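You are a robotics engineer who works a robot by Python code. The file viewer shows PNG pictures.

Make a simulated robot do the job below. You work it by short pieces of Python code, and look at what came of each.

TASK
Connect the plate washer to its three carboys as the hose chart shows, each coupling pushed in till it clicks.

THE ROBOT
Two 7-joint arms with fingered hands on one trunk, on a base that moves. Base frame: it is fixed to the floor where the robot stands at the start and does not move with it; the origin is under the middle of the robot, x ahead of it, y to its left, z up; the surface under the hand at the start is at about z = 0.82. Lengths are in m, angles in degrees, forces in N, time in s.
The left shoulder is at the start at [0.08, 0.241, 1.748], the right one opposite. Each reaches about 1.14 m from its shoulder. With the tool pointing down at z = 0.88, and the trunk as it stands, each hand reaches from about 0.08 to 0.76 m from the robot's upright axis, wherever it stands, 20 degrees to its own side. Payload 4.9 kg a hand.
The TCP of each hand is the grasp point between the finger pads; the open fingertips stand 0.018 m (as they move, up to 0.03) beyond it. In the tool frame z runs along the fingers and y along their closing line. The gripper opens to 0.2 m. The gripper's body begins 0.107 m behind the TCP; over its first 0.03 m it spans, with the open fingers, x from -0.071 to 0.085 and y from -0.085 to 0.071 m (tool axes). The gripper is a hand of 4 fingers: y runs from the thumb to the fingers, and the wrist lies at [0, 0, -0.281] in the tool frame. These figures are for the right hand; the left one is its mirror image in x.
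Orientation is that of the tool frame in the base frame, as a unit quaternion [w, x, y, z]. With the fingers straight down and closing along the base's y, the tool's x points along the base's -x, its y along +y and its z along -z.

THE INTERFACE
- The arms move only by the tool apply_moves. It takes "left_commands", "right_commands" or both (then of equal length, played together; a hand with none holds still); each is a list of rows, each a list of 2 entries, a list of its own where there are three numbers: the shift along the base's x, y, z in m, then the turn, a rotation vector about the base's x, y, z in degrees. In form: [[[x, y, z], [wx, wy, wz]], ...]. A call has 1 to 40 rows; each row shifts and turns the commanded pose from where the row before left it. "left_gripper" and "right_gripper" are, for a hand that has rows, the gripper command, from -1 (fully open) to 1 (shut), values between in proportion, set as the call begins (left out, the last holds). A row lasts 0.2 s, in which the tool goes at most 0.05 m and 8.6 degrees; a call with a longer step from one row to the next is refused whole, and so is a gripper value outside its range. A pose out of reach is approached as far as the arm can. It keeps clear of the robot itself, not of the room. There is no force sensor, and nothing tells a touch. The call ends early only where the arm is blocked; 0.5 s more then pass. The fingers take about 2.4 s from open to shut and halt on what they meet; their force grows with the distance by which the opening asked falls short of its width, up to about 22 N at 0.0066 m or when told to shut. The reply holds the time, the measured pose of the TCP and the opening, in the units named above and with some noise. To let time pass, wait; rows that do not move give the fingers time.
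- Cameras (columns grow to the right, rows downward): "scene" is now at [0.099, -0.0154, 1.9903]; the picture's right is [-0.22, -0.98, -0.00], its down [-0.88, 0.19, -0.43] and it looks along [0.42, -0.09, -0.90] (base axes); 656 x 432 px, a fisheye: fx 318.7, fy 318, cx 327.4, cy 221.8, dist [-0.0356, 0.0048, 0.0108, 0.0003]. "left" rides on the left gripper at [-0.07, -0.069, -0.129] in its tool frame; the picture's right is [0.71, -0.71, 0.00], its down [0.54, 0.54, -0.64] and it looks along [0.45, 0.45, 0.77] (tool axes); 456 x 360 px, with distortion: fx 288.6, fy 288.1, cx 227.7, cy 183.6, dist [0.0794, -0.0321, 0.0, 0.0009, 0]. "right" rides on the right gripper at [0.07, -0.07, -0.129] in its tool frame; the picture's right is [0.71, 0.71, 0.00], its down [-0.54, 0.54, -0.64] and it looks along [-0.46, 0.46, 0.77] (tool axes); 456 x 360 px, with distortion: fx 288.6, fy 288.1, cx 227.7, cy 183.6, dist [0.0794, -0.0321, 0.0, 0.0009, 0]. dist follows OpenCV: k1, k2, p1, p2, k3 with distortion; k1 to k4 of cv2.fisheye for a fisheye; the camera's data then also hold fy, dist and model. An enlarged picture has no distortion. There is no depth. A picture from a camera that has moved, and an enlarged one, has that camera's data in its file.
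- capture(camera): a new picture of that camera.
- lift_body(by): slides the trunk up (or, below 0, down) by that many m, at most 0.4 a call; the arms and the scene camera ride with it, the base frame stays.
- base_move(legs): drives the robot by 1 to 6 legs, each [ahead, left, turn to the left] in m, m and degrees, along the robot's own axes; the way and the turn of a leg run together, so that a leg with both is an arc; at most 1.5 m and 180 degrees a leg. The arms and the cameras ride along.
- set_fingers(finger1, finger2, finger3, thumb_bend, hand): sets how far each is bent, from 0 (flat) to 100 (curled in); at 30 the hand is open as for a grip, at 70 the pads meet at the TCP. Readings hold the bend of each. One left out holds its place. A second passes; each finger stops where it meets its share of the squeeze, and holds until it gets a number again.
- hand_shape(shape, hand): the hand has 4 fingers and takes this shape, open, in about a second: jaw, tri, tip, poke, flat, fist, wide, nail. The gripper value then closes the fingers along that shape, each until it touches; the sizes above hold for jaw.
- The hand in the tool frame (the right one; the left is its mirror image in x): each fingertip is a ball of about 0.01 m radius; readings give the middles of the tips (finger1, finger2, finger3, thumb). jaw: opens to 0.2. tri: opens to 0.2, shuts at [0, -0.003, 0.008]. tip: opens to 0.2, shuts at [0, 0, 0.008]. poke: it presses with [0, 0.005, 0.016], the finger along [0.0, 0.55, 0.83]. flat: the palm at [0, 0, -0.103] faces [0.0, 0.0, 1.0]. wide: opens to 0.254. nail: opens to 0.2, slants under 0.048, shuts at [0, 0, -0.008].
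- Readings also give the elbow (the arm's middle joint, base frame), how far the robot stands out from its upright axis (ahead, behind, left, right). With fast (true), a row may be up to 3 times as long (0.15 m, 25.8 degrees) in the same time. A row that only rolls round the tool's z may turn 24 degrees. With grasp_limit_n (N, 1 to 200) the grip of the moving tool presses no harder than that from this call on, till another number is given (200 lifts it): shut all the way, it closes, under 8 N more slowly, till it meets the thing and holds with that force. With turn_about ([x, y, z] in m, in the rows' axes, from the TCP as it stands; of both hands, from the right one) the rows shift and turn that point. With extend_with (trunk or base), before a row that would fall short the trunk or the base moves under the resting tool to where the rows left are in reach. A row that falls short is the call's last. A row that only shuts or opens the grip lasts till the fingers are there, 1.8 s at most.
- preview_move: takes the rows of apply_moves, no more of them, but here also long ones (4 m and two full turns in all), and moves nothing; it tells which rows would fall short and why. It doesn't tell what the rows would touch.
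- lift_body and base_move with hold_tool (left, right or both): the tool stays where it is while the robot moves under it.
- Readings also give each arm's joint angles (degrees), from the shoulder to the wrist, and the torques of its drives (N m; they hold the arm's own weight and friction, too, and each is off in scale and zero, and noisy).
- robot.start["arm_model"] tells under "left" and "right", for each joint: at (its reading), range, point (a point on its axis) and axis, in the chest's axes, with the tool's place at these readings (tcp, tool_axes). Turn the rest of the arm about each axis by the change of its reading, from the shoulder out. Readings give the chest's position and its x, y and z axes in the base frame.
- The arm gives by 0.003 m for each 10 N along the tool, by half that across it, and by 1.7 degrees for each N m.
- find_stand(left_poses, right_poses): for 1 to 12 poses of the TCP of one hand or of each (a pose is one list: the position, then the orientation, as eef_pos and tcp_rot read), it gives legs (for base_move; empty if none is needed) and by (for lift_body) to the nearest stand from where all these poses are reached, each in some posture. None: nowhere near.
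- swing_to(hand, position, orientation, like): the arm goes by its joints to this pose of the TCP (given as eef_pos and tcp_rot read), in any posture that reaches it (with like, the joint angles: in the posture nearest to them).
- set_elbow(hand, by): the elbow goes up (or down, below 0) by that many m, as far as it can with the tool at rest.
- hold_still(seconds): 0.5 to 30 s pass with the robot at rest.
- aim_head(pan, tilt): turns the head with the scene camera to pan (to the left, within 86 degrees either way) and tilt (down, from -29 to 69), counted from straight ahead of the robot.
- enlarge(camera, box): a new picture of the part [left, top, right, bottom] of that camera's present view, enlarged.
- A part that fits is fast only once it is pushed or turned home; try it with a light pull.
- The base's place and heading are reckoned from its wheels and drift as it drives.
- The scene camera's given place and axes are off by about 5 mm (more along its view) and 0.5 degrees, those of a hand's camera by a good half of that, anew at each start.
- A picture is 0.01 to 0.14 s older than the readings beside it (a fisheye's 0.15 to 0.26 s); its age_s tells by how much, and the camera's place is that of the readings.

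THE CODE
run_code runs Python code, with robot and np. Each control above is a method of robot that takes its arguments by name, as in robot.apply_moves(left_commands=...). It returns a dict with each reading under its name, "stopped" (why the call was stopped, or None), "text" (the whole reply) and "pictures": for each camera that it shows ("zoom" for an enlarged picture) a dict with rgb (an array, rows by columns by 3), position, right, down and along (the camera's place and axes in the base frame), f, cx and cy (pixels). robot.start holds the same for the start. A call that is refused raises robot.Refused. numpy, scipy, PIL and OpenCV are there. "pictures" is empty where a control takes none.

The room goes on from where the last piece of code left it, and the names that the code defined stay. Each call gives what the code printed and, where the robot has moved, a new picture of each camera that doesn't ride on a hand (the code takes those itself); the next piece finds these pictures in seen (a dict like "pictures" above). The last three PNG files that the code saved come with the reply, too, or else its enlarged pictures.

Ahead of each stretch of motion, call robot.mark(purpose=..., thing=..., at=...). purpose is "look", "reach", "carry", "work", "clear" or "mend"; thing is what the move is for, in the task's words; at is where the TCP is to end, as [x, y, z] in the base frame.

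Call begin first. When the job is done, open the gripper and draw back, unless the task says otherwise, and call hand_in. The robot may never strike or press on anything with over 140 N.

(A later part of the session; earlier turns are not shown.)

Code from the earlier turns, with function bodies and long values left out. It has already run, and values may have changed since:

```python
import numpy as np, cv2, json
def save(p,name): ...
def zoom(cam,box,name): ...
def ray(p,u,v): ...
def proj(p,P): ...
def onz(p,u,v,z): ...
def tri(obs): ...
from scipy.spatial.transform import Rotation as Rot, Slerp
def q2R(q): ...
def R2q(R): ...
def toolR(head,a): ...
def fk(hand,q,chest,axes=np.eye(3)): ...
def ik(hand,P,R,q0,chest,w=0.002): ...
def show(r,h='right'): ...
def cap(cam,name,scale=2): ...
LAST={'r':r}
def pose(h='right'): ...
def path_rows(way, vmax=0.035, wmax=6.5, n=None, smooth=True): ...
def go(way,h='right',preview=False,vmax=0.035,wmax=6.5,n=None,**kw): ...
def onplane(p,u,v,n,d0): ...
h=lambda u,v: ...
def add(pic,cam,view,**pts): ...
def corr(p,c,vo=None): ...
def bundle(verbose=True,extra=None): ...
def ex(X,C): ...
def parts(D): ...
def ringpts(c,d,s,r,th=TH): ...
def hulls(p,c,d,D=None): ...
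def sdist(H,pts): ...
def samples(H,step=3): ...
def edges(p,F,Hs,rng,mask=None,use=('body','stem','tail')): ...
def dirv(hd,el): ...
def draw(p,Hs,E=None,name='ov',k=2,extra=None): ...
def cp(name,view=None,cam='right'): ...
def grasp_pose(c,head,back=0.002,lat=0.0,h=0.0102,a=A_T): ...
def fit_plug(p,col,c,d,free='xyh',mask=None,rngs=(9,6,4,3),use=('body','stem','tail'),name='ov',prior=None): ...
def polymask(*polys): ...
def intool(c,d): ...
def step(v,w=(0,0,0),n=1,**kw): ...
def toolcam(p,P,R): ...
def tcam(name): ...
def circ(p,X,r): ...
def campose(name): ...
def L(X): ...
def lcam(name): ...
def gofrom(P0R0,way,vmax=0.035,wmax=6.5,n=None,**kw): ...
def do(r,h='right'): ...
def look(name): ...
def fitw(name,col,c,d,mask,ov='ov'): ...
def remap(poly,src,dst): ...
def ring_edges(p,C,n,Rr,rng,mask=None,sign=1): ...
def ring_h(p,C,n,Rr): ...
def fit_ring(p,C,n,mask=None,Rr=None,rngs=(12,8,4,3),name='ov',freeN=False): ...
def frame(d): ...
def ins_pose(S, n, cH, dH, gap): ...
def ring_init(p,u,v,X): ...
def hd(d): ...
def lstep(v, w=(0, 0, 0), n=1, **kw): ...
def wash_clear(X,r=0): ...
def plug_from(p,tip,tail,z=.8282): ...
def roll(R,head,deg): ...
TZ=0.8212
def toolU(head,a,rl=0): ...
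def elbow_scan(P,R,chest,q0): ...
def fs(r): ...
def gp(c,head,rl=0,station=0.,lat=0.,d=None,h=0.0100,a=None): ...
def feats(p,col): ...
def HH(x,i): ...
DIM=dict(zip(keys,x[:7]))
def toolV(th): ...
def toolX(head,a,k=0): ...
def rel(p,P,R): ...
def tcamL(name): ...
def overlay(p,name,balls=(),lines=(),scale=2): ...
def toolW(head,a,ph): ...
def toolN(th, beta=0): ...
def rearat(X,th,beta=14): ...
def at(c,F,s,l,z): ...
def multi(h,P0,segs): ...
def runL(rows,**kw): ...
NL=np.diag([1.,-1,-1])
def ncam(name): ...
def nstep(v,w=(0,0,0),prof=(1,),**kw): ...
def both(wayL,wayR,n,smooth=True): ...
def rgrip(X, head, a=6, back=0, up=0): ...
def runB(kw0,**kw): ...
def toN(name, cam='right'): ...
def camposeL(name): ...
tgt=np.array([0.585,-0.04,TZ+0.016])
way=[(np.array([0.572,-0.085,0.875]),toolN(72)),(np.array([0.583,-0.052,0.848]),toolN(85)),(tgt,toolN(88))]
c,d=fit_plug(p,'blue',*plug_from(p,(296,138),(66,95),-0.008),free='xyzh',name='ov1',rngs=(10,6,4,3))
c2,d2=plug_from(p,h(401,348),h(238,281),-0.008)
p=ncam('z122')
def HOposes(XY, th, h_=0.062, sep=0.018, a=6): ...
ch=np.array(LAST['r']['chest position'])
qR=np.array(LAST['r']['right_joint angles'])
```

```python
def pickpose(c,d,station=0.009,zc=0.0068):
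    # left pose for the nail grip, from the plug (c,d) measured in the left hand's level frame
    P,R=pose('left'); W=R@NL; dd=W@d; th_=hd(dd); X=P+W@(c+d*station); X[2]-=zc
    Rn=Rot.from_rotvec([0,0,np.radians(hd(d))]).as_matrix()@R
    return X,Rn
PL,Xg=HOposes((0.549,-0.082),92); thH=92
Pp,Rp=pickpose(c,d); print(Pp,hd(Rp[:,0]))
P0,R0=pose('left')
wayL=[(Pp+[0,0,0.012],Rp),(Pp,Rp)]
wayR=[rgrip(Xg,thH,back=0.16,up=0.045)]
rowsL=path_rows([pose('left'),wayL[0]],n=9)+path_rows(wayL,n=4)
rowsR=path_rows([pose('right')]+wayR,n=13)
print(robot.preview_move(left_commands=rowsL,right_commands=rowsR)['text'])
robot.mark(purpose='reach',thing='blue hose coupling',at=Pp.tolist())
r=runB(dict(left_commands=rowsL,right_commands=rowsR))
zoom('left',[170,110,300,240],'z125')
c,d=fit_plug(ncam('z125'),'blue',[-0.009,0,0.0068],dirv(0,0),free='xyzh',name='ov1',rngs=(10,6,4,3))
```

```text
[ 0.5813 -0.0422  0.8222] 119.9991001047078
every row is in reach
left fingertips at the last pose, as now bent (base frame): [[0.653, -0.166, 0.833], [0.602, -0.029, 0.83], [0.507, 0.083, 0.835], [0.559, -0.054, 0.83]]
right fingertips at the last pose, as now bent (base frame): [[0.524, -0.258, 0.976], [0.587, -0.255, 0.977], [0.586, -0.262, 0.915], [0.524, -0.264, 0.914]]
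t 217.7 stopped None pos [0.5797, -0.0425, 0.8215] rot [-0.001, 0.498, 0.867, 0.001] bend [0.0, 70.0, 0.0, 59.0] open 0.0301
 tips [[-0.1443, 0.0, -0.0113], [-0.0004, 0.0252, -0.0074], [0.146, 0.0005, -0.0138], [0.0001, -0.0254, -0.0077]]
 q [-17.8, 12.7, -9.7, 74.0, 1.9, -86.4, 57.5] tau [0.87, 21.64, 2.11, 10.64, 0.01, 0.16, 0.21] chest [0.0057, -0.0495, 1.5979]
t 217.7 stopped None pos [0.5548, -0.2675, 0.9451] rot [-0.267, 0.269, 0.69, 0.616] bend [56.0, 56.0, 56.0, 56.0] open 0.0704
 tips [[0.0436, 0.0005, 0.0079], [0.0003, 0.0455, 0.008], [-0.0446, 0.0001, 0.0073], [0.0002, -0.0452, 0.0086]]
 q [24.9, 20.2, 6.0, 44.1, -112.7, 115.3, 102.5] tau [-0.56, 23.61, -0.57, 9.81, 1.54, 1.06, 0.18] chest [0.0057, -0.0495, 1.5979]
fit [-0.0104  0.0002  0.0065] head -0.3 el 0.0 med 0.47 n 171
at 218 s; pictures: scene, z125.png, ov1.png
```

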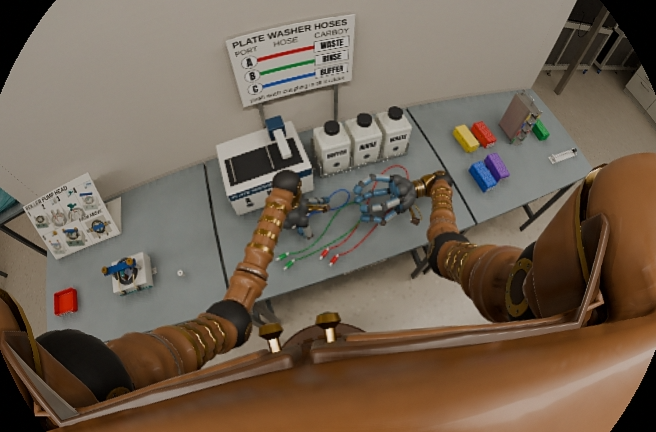

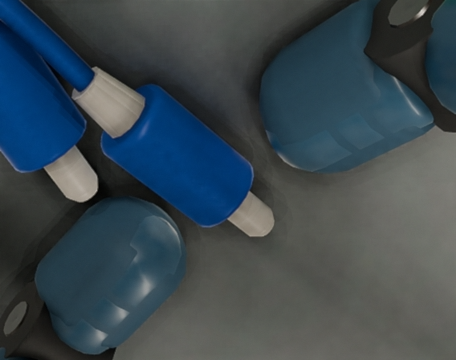

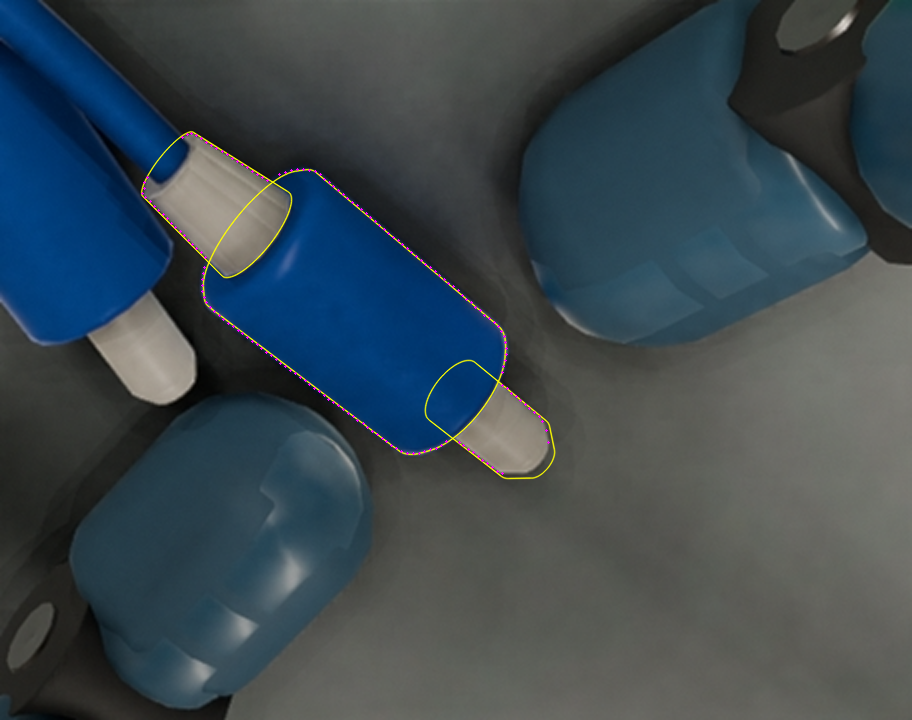

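```python
robot.mark(purpose='carry',thing='blue hose coupling',at=PL.tolist())
r=runL(nstep([-0.001,0,0])+[[[0,0,0],[0,0,0]]]*5,left_gripper=1,grasp_limit_n=7)
zoom('left',[170,110,300,240],'z126')
c,d=fit_plug(ncam('z126'),'blue',c,d,free='xyzhe',name=None,rngs=(10,6,4,3))
if 0.010<r['left_opening']<0.018:
    P0,R0=pose('left')
    way=[(P0+[0,0,0.018],R0),(np.array([0.560,-0.064,TZ+0.036]),toolN(102)),(PL,toolN(thH))]
    r=go(way,'left',vmax=0.011,wmax=3.5)
    zoom('left',[170,110,300,240],'z127')
    c,d=fit_plug(ncam('z127'),'blue',c,d,free='xyzhe',name=None,rngs=(14,8,4,3))
    cap('left','l107'); cap('right','r107')
```

```text
t 219.4 stopped None pos [0.5822, -0.0428, 0.8246] rot [0.002, 0.498, 0.867, 0.0] bend [8.0, 73.0, 13.0, 63.0] open 0.0099
 tips [[-0.1381, -0.0002, -0.0071], [-0.0001, 0.0162, -0.0071], [0.1352, 0.0002, -0.0055], [0.0001, -0.0149, -0.0077]]
 q [-17.8, 12.8, -9.6, 74.2, 2.1, -86.2, 57.3] tau [0.93, 19.89, 1.57, 8.82, -0.17, 0.13, 0.27] chest [0.0058, -0.0498, 1.5975]
fit [-0.0102  0.0013  0.0072] head -2.9 el -4.2 med 0.25 n 148
at 219 s; pictures: scene, z126.png
```

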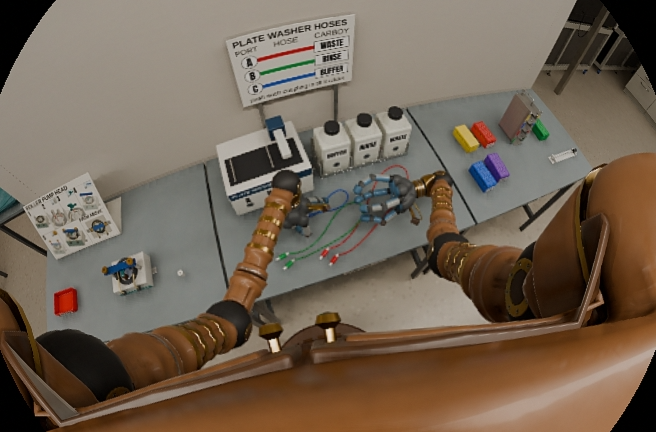

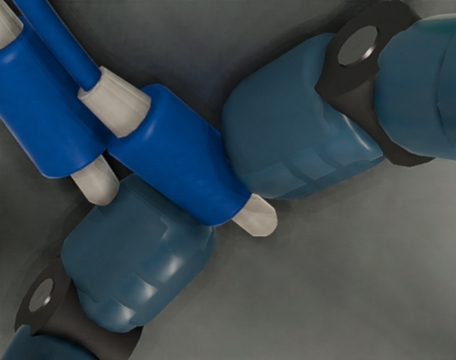

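```python
P0,R0=pose('left')
way=[(P0+[0,0,0.017],R0),(np.array([0.560,-0.064,TZ+0.036]),toolN(102)),(PL,toolN(thH))]
r=go(way,'left',vmax=0.011,wmax=3.5)
zoom('left',[170,110,300,240],'z127')
c,d=fit_plug(ncam('z127'),'blue',c,d,free='xyzhe',name=None,rngs=(14,8,4,3))
cap('left','l107'); cap('right','r107')
```

```text
t 224.9 stopped None pos [0.5485, -0.0826, 0.8752] rot [-0.004, 0.693, 0.721, 0.001] bend [24.0, 73.0, 26.0, 63.0] open 0.0098
 tips [[-0.1187, -0.0001, 0.0049], [-0.0001, 0.0162, -0.0071], [0.1166, 0.0002, 0.0062], [0.0001, -0.0149, -0.0077]]
 q [-18.8, 11.0, -14.4, 83.7, 2.4, -94.4, 35.4] tau [0.8, 21.04, 2.22, 11.37, 0.03, 0.17, 0.22] chest [0.0062, -0.0499, 1.5974]
fit [-0.0097  0.0005  0.0061] head -0.6 el -2.1 med 0.27 n 156
at 225 s; pictures: scene, z127.png, l107.png, r107.png
```

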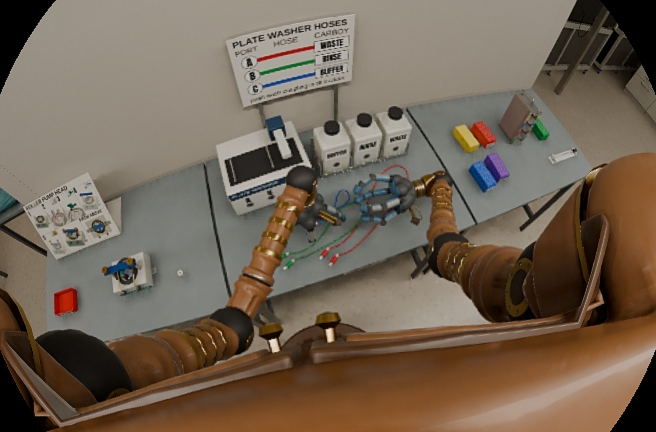

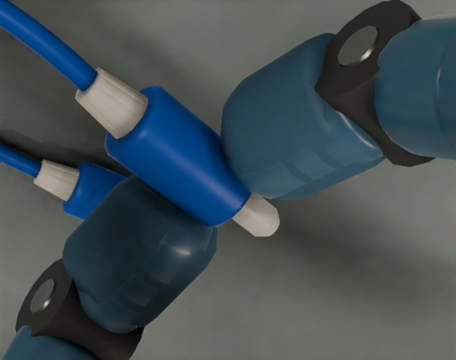

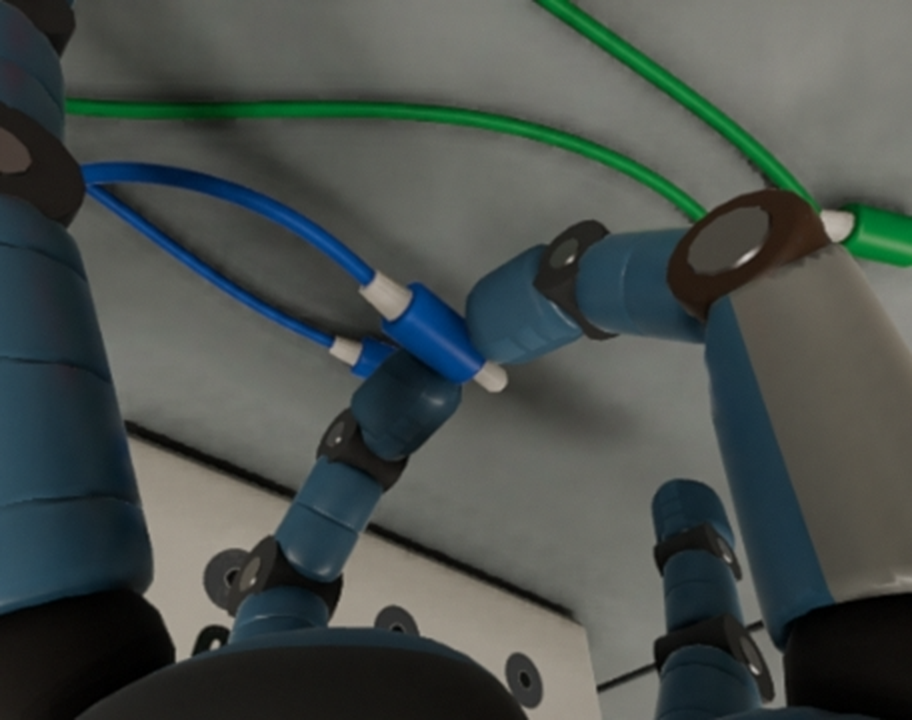

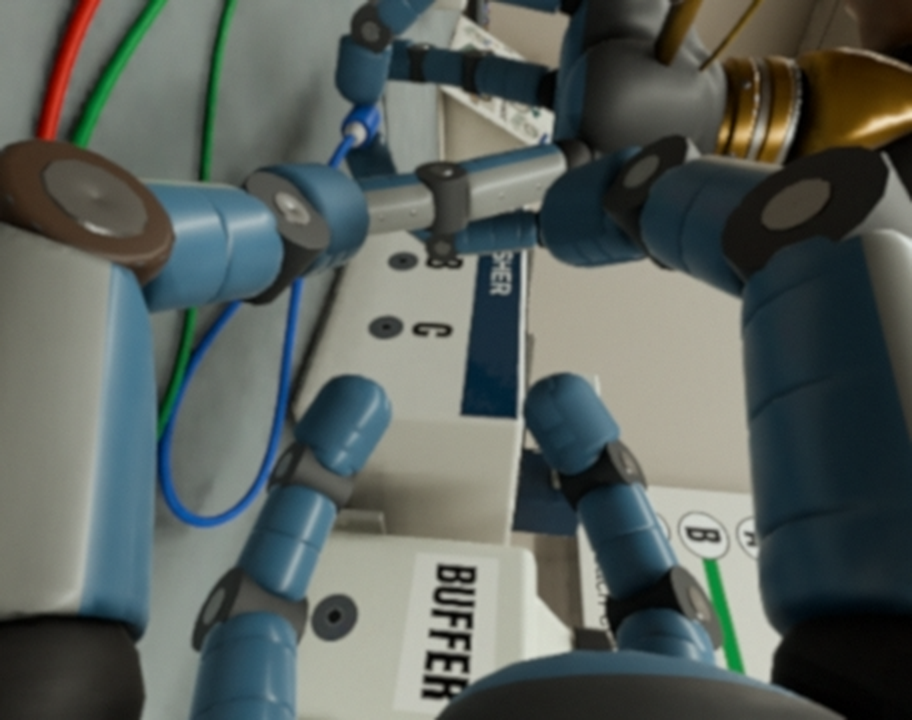

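```python
def trace(pa,A,pb,B):
    B=np.array(B,float); t=np.linspace(0,len(B)-1,200); Bd=np.stack([np.interp(t,np.arange(len(B)),B[:,k]) for k in(0,1)],1)
    out=[]
    for u,v in A:
        res=[tri([(pa,u,v),(pb,*b)]) for b in Bd[::2]]; i=int(np.argmin([r_[1][0] for r_ in res])); out.append((res[i][0],res[i][1][0]))
    return out
poseL_cam=camposeL('l107')
zoom('scene',[305,175,370,240],'z128')
pl,pr=ncam('l107'),toN('r107')
A=[h(*x) for x in[(368,274),(330,243),(280,212),(220,187),(160,174),(100,172)]]
B=[h(*x) for x in[(356,135),(335,162),(315,210),(297,285),(290,340),(280,420),(262,480),(235,512),(205,522)]]
for X,e in trace(pl,A,pr,B): print(np.round(X,3),e)
print('apex',onz(pr,*h(205,522),-0.052))
Pr,Rr=campose('r107'); M=NL@poseL_cam[1].T; print('right TCP in left frame',M@(Pr-poseL_cam[0]),'axis',M@Rr[:,2])
```

```text
[-0.035  0.003  0.008] 0.0
[-0.046  0.002  0.007] 0.0001
[-0.058 -0.001  0.004] 0.0
[-0.07  -0.007  0.002] 0.0001
[-0.081 -0.015 -0.001] 0.0004
[-0.091 -0.027 -0.005] 0.0001
apex [-0.1592 -0.1415 -0.052 ]
right TCP in left frame [-0.1854 -0.0006  0.0714] axis [ 0.9945 -0.0004 -0.1043]
at 225 s; pictures: z128.png
```

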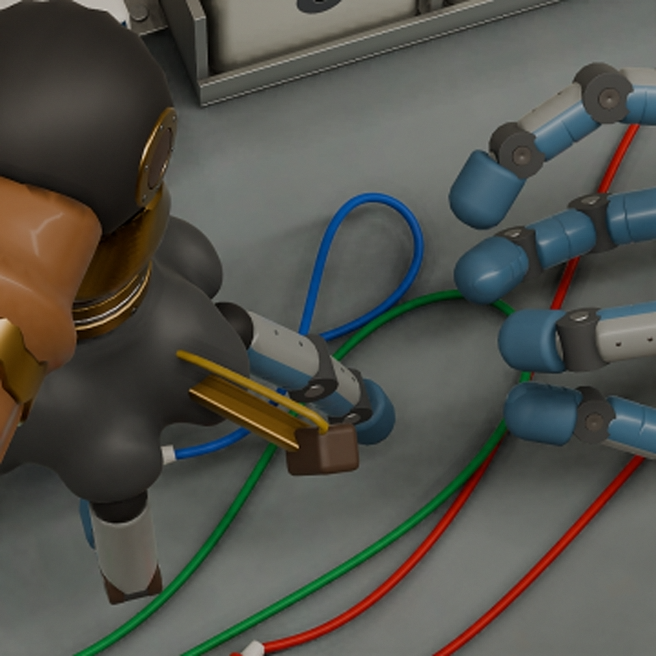

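```python
p=tcam('r107')
for nm,uv,n_,w in[('f1 pip',(797,205),[0,1,0],-0.0095),('f1 dip',(641,175),[0,1,0],-0.0095),('th pip',(93,203),[1,0,0],0.0095),('th dip',(290,208),[1,0,0],0.0095),('f2 pip',(700,612),[1,0,0],0.0095),('f3 pip',(215,612),[0,1,0],-0.0095)]:
    print(nm,np.round(onplane(p,*h(*uv),n_,w),4))
PLc,RLc=poseL_cam; W=RLc@NL
cW=PLc+W@c; dW=W@d; print('plug',cW,hd(dW),np.degrees(np.arcsin(dW[2])),'readings',pose('left')[0],pose('right')[0],campose('r107')[0])
thH=hd(dW); Xg=cW-dW*0.0085
way=[rgrip(Xg-dirv(np.radians(thH),0)*0.135,thH,a=10,up=0.006),rgrip(Xg-dirv(np.radians(thH),0)*0.02,thH,a=10,up=0.002),rgrip(Xg,thH,a=10)]
print(go(way,preview=True))
```

```text
f1 pip [ 0.0776 -0.0095 -0.0513]
f1 dip [ 0.063  -0.0095 -0.0137]
th pip [ 0.0095 -0.0793 -0.0528]
th dip [ 0.0095 -0.0564 -0.0184]
f2 pip [ 0.0095  0.0808 -0.0525]
f3 pip [-0.0782 -0.0095 -0.0534]
plug [ 0.5477 -0.0917  0.8799] 91.50801159997343 -1.724978282408434 readings [ 0.5485 -0.0826  0.8752] [ 0.555  -0.2673  0.945 ] [ 0.5554 -0.2676  0.9439]
every row is in reach
right fingertips at the last pose, as now bent (base frame): [[0.517, -0.096, 0.912], [0.58, -0.094, 0.913], [0.579, -0.105, 0.851], [0.517, -0.107, 0.85]]
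at 225 s; pictures: scene
```

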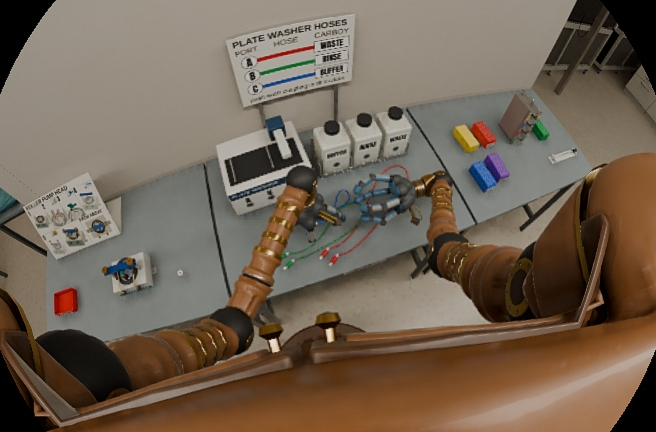

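```python
f=dirv(np.radians(thH),0); dL=np.array([0,0,0.006])-f*0.002; Xg=Xg+dL
wayR=[rgrip(Xg-f*0.135,thH,a=10,up=-0.001),rgrip(Xg-f*0.09,thH,a=10,up=-0.003),rgrip(Xg-f*0.02,thH,a=10,up=-0.001)]
rowsR=path_rows([pose('right')]+wayR,vmax=0.015,wmax=4); n=len(rowsR)
rowsL=[[(dL/4).tolist(),[0,0,0]]]*4+[[[0,0,0],[0,0,0]]]*(n-4)
robot.mark(purpose='reach',thing='blue hose coupling',at=rgrip(Xg,thH,a=10)[0].tolist())
r=runB(dict(left_commands=rowsL,right_commands=rowsR),right_gripper=0.42)
zoom('left',[170,110,300,240],'z129')
c,d=fit_plug(ncam('z129'),'blue',c,d,free='xyzhe',name=None,rngs=(14,8,4,3))
cap('left','l108'); cap('right','r108'); zoom('right',[165,90,295,220],'z130')
```

```text
t 228.0 stopped None pos [0.5471, -0.083, 0.8787] rot [-0.004, 0.692, 0.722, 0.0] bend [24.0, 73.0, 26.0, 63.0] open 0.0098
 tips [[-0.1187, -0.0001, 0.0049], [-0.0001, 0.0162, -0.0071], [0.1166, 0.0002, 0.0062], [0.0001, -0.0149, -0.0077]]
 q [-19.0, 11.2, -14.4, 84.1, 2.5, -95.2, 35.7] tau [0.83, 21.3, 2.32, 11.64, 0.03, 0.22, 0.18] chest [0.0064, -0.0473, 1.5978]
t 228.0 stopped None pos [0.5487, -0.1296, 0.8887] rot [-0.251, 0.282, 0.713, 0.59] bend [59.0, 58.0, 59.0, 58.0] open 0.0592
 tips [[0.0387, 0.0006, 0.0082], [0.0001, 0.0385, 0.0083], [-0.0397, -0.0002, 0.0081], [-0.0009, -0.0392, 0.0083]]
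 q [12.8, 13.5, 1.6, 47.9, -107.1, 98.6, 103.3] tau [0.57, 20.53, -0.43, 9.87, 1.87, 1.13, 0.16] chest [0.0064, -0.0473, 1.5978]
fit [-0.0103  0.0012  0.0072] head -1.4 el -3.0 med 0.25 n 107
at 228 s; pictures: scene, l108.png, r108.png, z130.png
```

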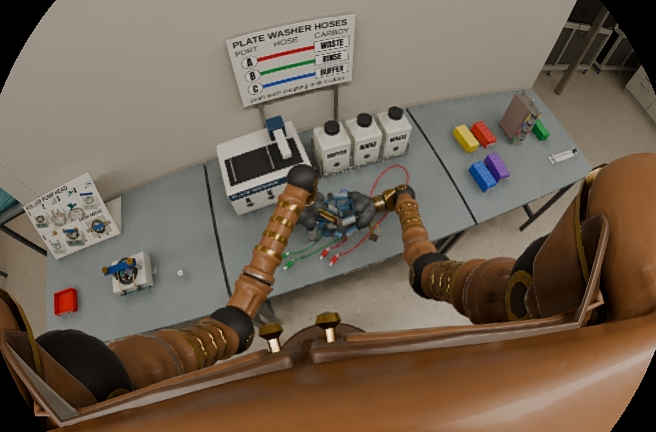

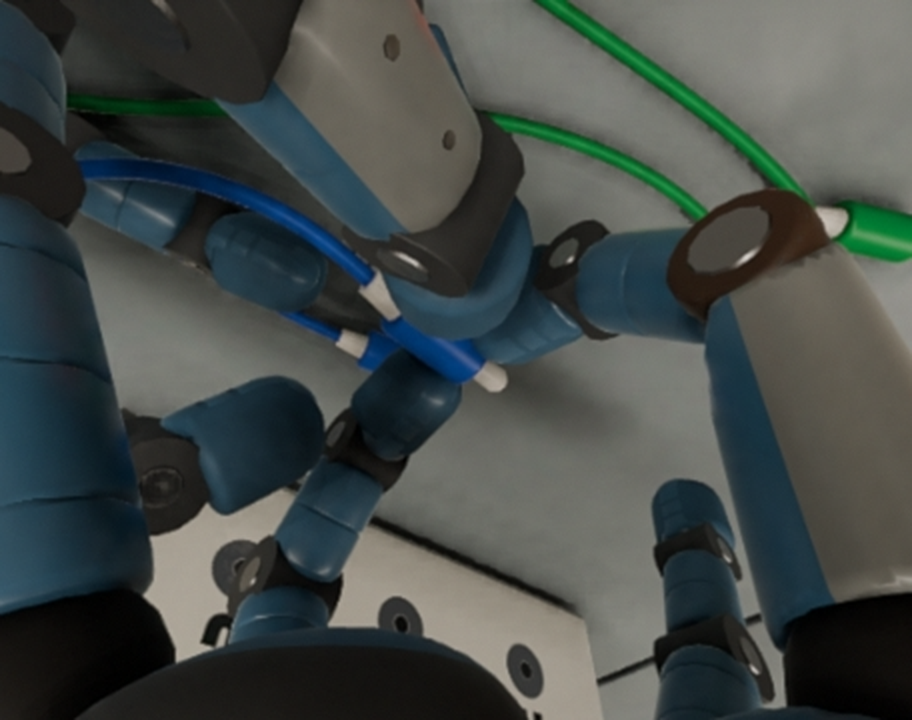

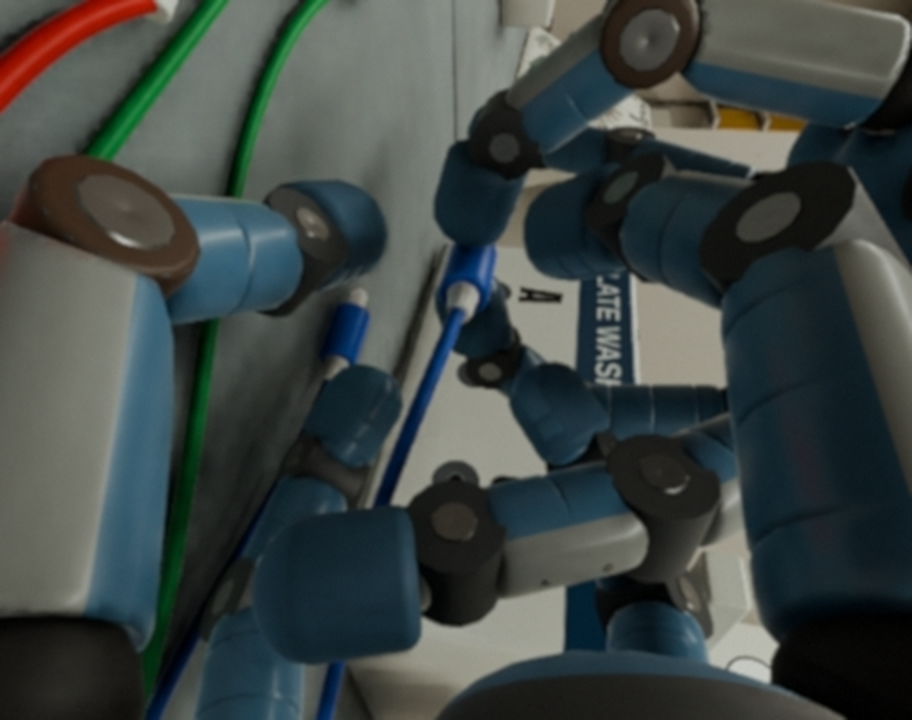

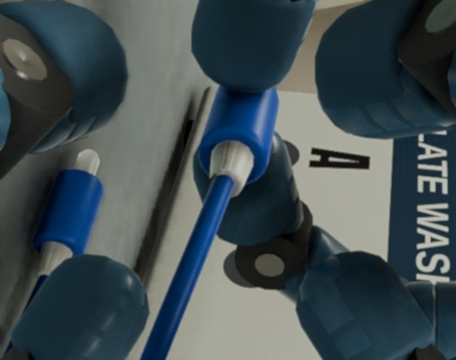

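```python
XR=np.array([[0,0,1.],[2**-.5,-2**-.5,0],[2**-.5,2**-.5,0]])
def xcam(name):
    q=tcam(name); q['position']=XR@(q['position']-[0,0,0.008])
    for k in('right','down','along'): q[k]=XR@q[k]
    return q
def L2X(c,d,ln,rn):
    Pl,Rl=camposeL(ln); Pr,Rr=campose(rn)
    return XR@(Rr.T@(Pl+Rl@NL@c-Pr)-[0,0,0.008]), XR@Rr.T@Rl@NL@d
cx,dx=L2X(c,d,'z129','z130'); print('via poses',cx,hd(dx),np.degrees(np.arcsin(dx[2])))
zoom('right',[200,112,270,172],'z131')
cx1,dx1=fit_plug(xcam('z131'),'blue',cx,dx,free='xyz',name='ov1',use=('body','tail'),rngs=(16,10,6,4,3))
cx2,dx2=fit_plug(xcam('z131'),'blue',cx1,dx1,free='xyzhe',name='ov2',use=('body','tail'),rngs=(6,4,3))
def xs(r): 
    T=[XR@(np.array(t)-[0,0,.008]) for t in r['right_fingertips']]; print('t',r['clock'],r['right_bend'],'tips',np.round(T,4).tolist(),'open',r['right_opening'],'TCP',r['right_eef_pos'],'tau',r['right_joint torques'],r['stopped'] or '')
xs(LAST['r'])
```

```text
via poses [0.0265 0.0048 0.0067] -0.7605088269974116 7.660851609608416
fit [0.032  0.0014 0.0057] head -0.8 el 7.7 med 0.71 n 78
fit [0.0297 0.0012 0.0054] head -5.7 el 7.3 med 0.45 n 91
t 228.0 [59.0, 58.0, 59.0, 58.0] tips [[0.0002, 0.0269, 0.0278], [0.0003, -0.0272, 0.0273], [0.0001, -0.0279, -0.0282], [0.0003, 0.0271, -0.0284]] open 0.0592 TCP [0.5487, -0.1296, 0.8887] tau [0.57, 20.53, -0.43, 9.87, 1.87, 1.13, 0.16]
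at 228 s; pictures: z131.png, ov1.png, ov2.png
```

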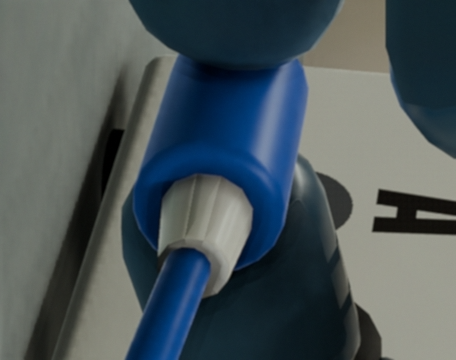

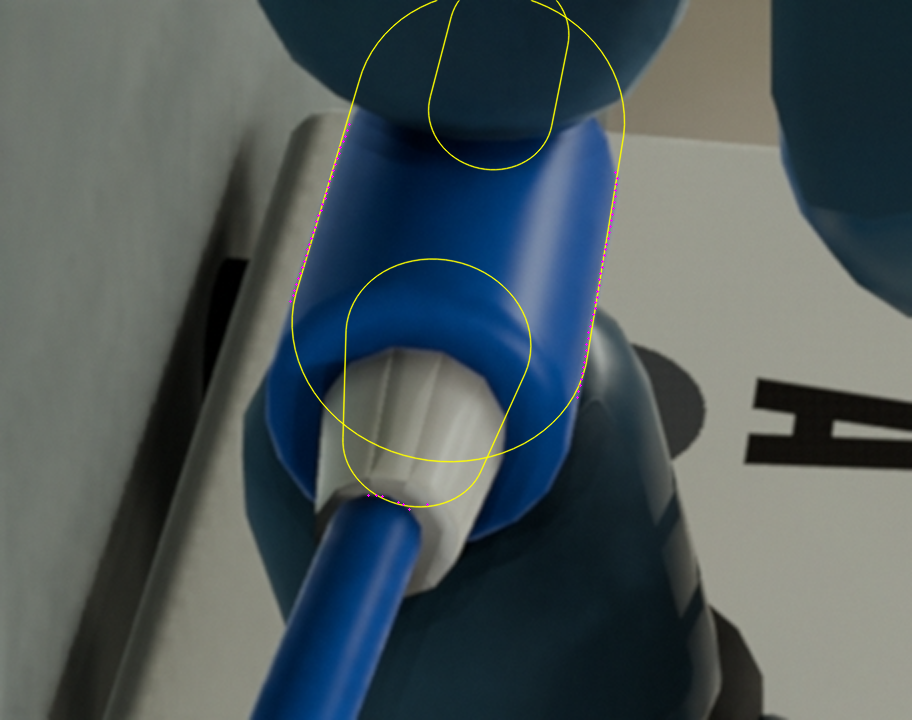

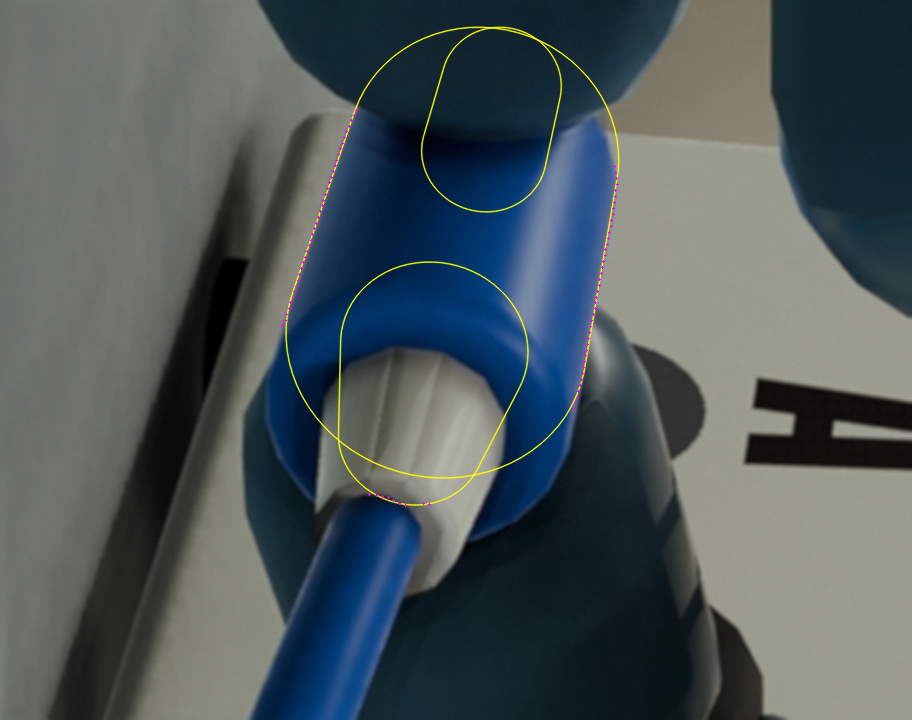

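```python
def tail_init(p,u,v,c,d):
    LT=DIM['Lb']/2+DIM['Lt']; X=ring_init(p,u,v,c-d*LT); return X+d*LT
p=xcam('z131'); c0=tail_init(p,187,271,cx,dx); print(c0)
cx1,dx1=fit_plug(p,'blue',c0,dx,free='xyz',name='ov1',use=('body','tail'),rngs=(8,6,4,3))
cx2,dx2=fit_plug(p,'blue',cx1,dx1,free='xyzhe',name='ov2',use=('body','tail'),rngs=(6,4,3))
```

```text
[0.024  0.0011 0.0037]
fit [0.0242 0.0015 0.0045] head -0.8 el 7.7 med 0.65 n 152
fit [0.0244 0.0015 0.0046] head -0.2 el 8.5 med 0.25 n 167
at 228 s; pictures: ov1.png, ov2.png
```

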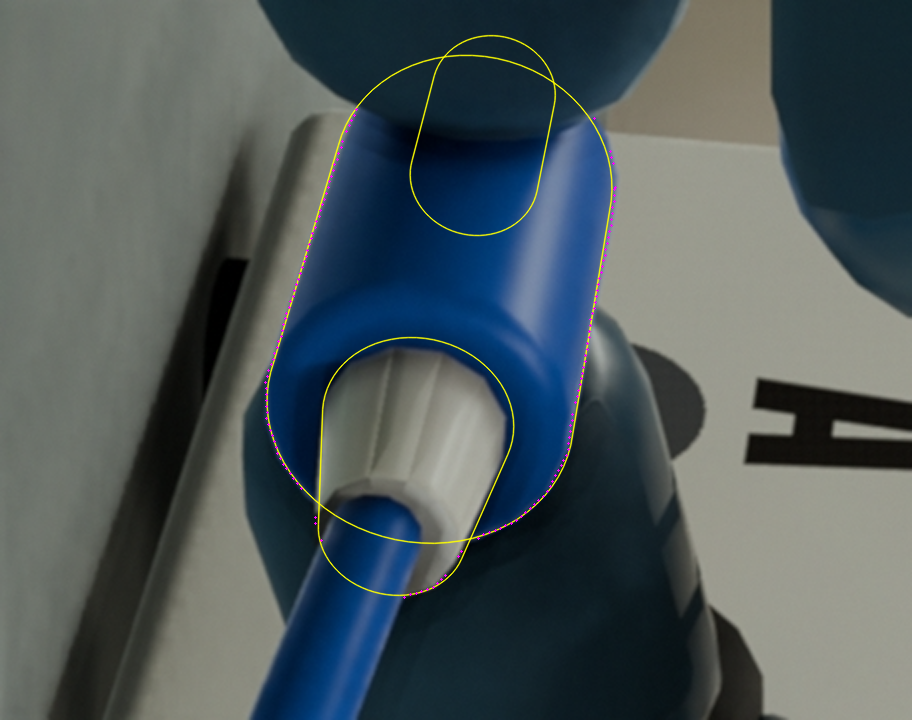

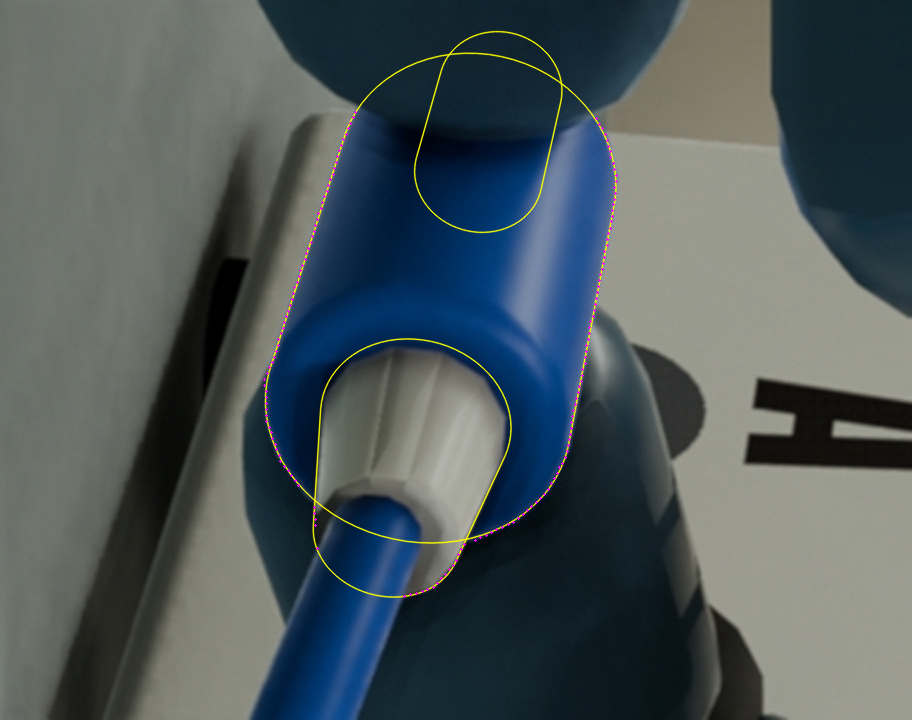

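```python
def xrows(v,w=(0,0,0),prof=(1,)):
    P,R=pose('right'); W=R@XR.T; pr=np.array(prof,float)/np.sum(prof)
    return [[(W@np.array(v,float)*k).tolist(),(W@np.array(w,float)*k).tolist()] for k in pr]
def runR(rows,**kw):
    r=robot.apply_moves(right_commands=rows,**kw); LAST['r']=r; xs(r); return r
Z0=[[0,0,0],[0,0,0]]
dv=cx2-dx2*0.0085; print(dv)
robot.mark(purpose='reach',thing='blue hose coupling',at=[0.547,-0.112,0.889])
r=runR(xrows(dv,prof=(2,3,2,1)))
zoom('right',[200,125,270,185],'z132')
p=xcam('z132'); cx1,dx1=fit_plug(p,'blue',cx2-dv,dx2,free='xyzhe',name='ov1',use=('body','tail'),rngs=(14,8,6,4,3))
print('grip point',cx1-dx1*0.0085); cap('right','r109')
```

```text
[0.016  0.0015 0.0034]
t 229.1 [59.0, 58.0, 59.0, 58.0] tips [[0.0002, 0.0269, 0.0278], [0.0003, -0.0272, 0.0273], [0.0001, -0.0279, -0.0282], [0.0003, 0.0271, -0.0284]] open 0.0592 TCP [0.5483, -0.1148, 0.8881] tau [-0.02, 19.33, -0.21, 10.07, 1.73, 1.04, 0.17] 
fit [0.0086 0.0002 0.0006] head -0.2 el 8.5 med 0.25 n 180
grip point [ 0.0002  0.0002 -0.0007]
at 229 s; pictures: scene, z132.png, ov1.png, r109.png
```

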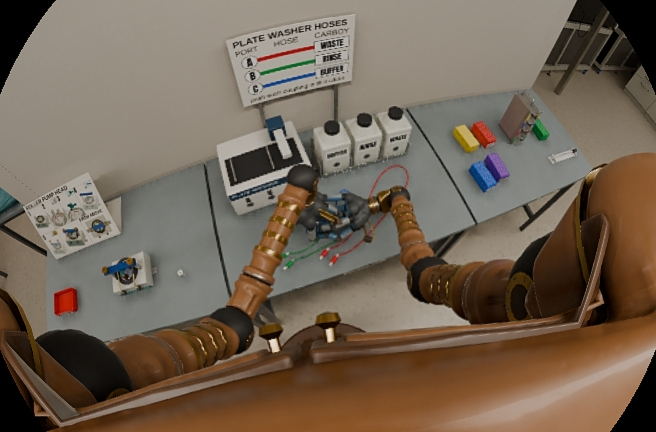

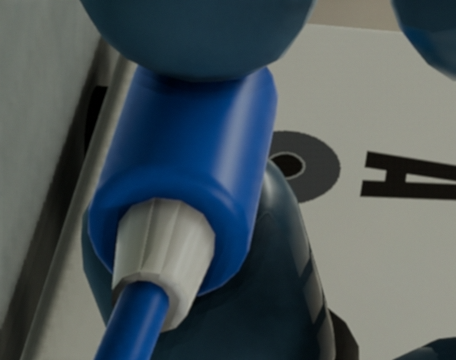

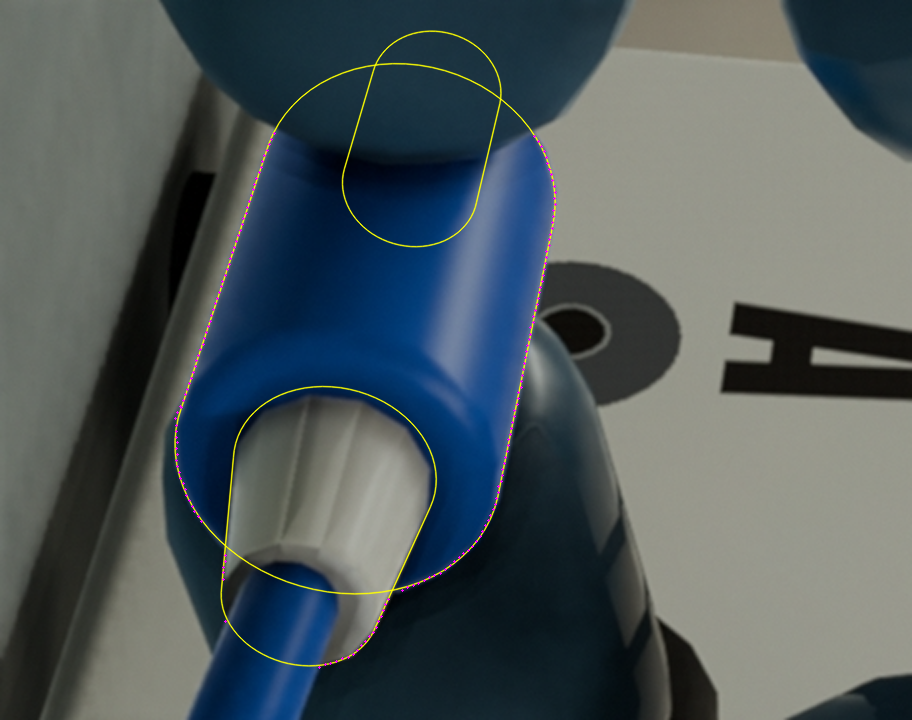

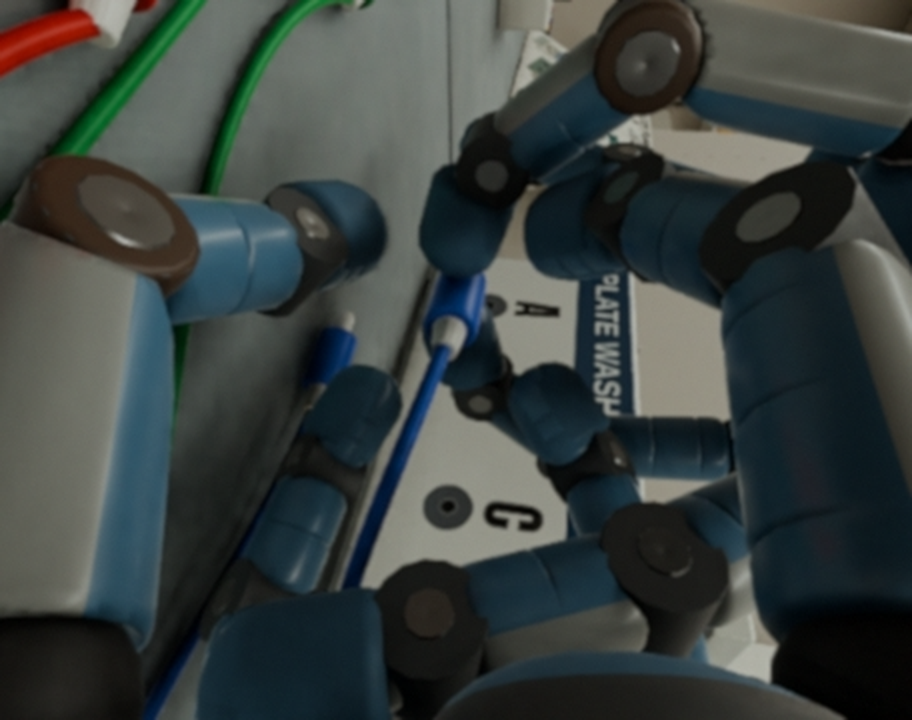

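```python
r=runR([Z0],right_gripper=1,grasp_limit_n=10); show(r,'left')
zoom('right',[180,115,280,205],'z133'); cap('left','l109'); cap('right','r110')
```

```text
t 231.6 [68.0, 68.0, 67.0, 67.0] tips [[-0.0007, 0.0108, 0.0105], [0.0004, -0.0108, 0.0101], [0.0012, -0.0122, -0.011], [0.0001, 0.0124, -0.0114]] open 0.011 TCP [0.5481, -0.1151, 0.8882] tau [-0.8, 19.26, -1.16, 9.88, 1.66, 1.2, 0.13] 
t 231.6 stopped None pos [0.547, -0.0829, 0.8785] rot [-0.004, 0.692, 0.722, 0.0] bend [24.0, 73.0, 26.0, 63.0] open 0.0098
 tips [[-0.1187, -0.0001, 0.0049], [-0.0001, 0.0162, -0.0071], [0.1166, 0.0002, 0.0062], [0.0001, -0.0149, -0.0077]]
 q [-19.0, 11.2, -14.4, 84.1, 2.5, -95.1, 35.7] tau [0.59, 22.26, 2.11, 12.28, 0.09, 0.38, 0.19] chest [0.0065, -0.0474, 1.5978]
at 232 s; pictures: scene, z133.png, l109.png, r110.png
```

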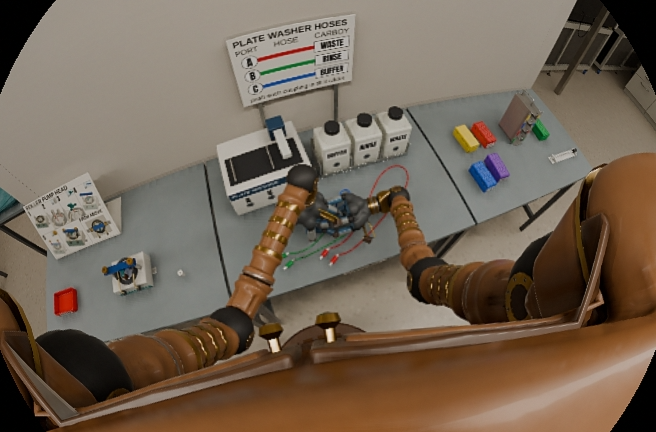

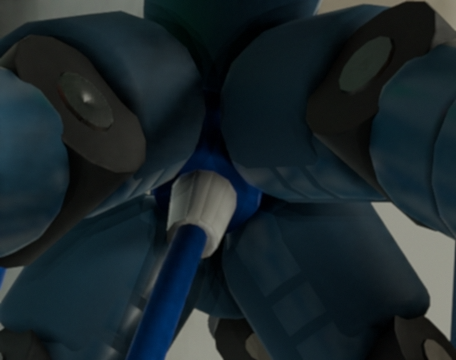

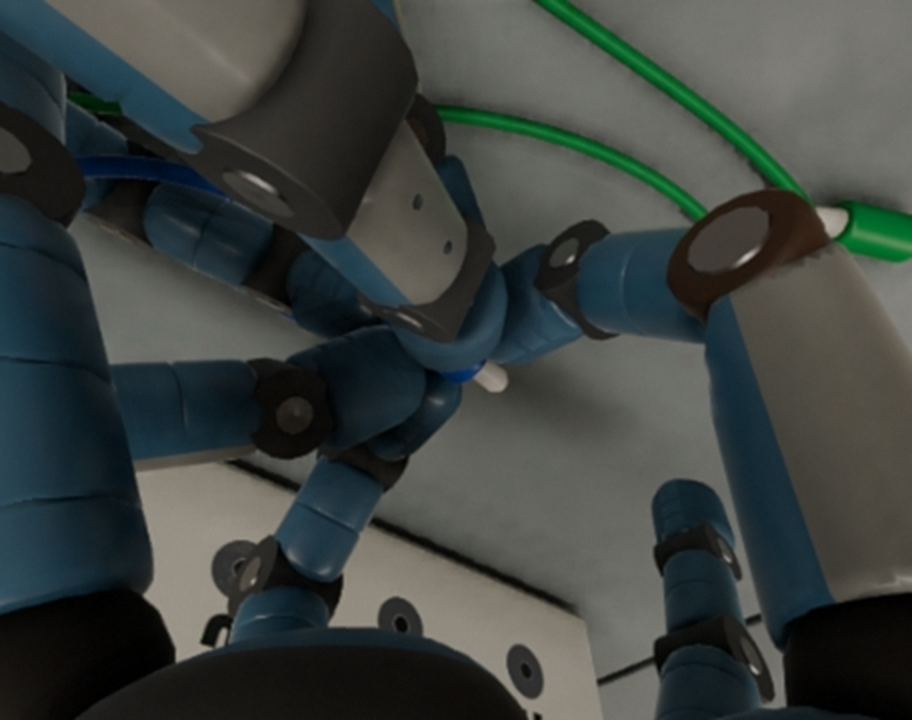

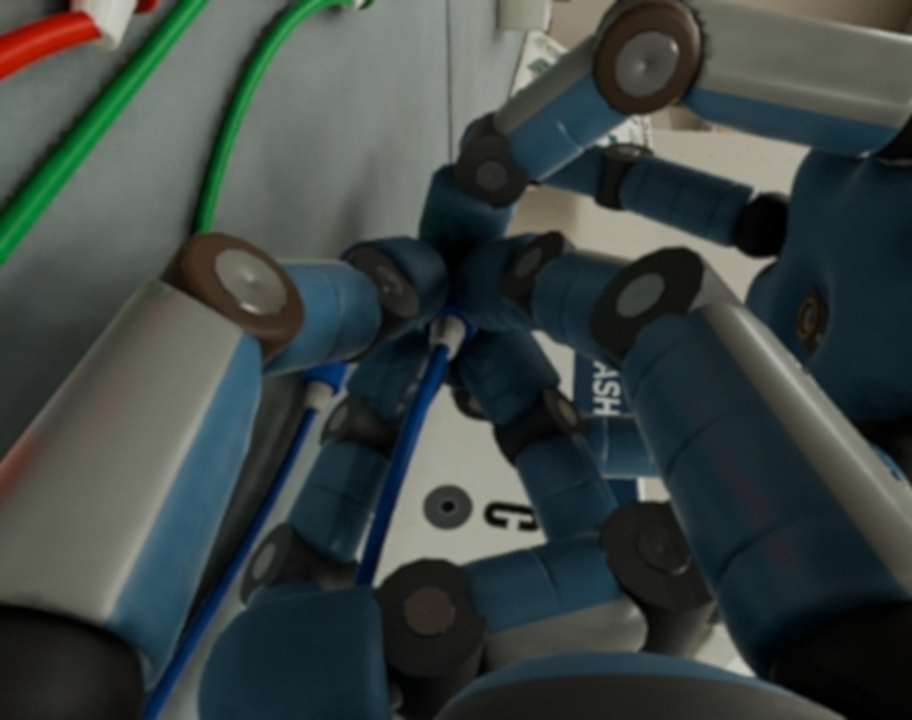

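```python
REL=[(0,0),(0.003,0),(0.008,0.003),(0.010,0.010),(0.010,0.018),(0.012,0.024),(0.018,0.02),(0.024,0.01),(0.026,0.003),(0.02,0),(0.01,0)]
def release_rows():
    rows=[]
    for a_,b_ in REL: rows+=nstep([a_,0,b_])
    return rows
P0,R0=pose('left'); rows=release_rows(); end=P0+np.sum([x[0] for x in rows],0); print(end)
robot.mark(purpose='clear',thing='blue hose coupling',at=end.tolist())
r=runL(rows,left_gripper=0.71); xs(r)
zoom('right',[180,95,280,185],'z134'); cap('right','r111'); zoom('scene',[295,190,360,255],'z135')
```

```text
[0.541  0.058  0.9665]
t 235.6 stopped None pos [0.542, 0.0578, 0.9679] rot [-0.001, 0.696, 0.718, 0.002] bend [0.0, 70.0, 0.0, 59.0] open 0.0287
 tips [[-0.1468, 0.0001, -0.0133], [0.0005, 0.0242, -0.008], [0.1462, 0.0, -0.013], [0.0005, -0.0251, -0.0071]]
 q [-8.9, 4.0, -8.2, 105.0, 0.3, -108.8, 19.1] tau [0.72, 17.85, 1.51, 11.38, 0.09, 0.06, 0.2] chest [0.0069, -0.0474, 1.5984]
t 235.6 [69.0, 68.0, 67.0, 68.0] tips [[0.0, 0.0098, 0.0096], [0.0006, -0.0089, 0.0107], [0.0009, -0.0107, -0.0119], [-0.0001, 0.0111, -0.0114]] open 0.0097 TCP [0.548, -0.1145, 0.8881] tau [-0.19, 19.71, -0.82, 10.41, 1.8, 1.07, 0.23]
at 236 s; pictures: scene, z134.png, r111.png, z135.png
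```

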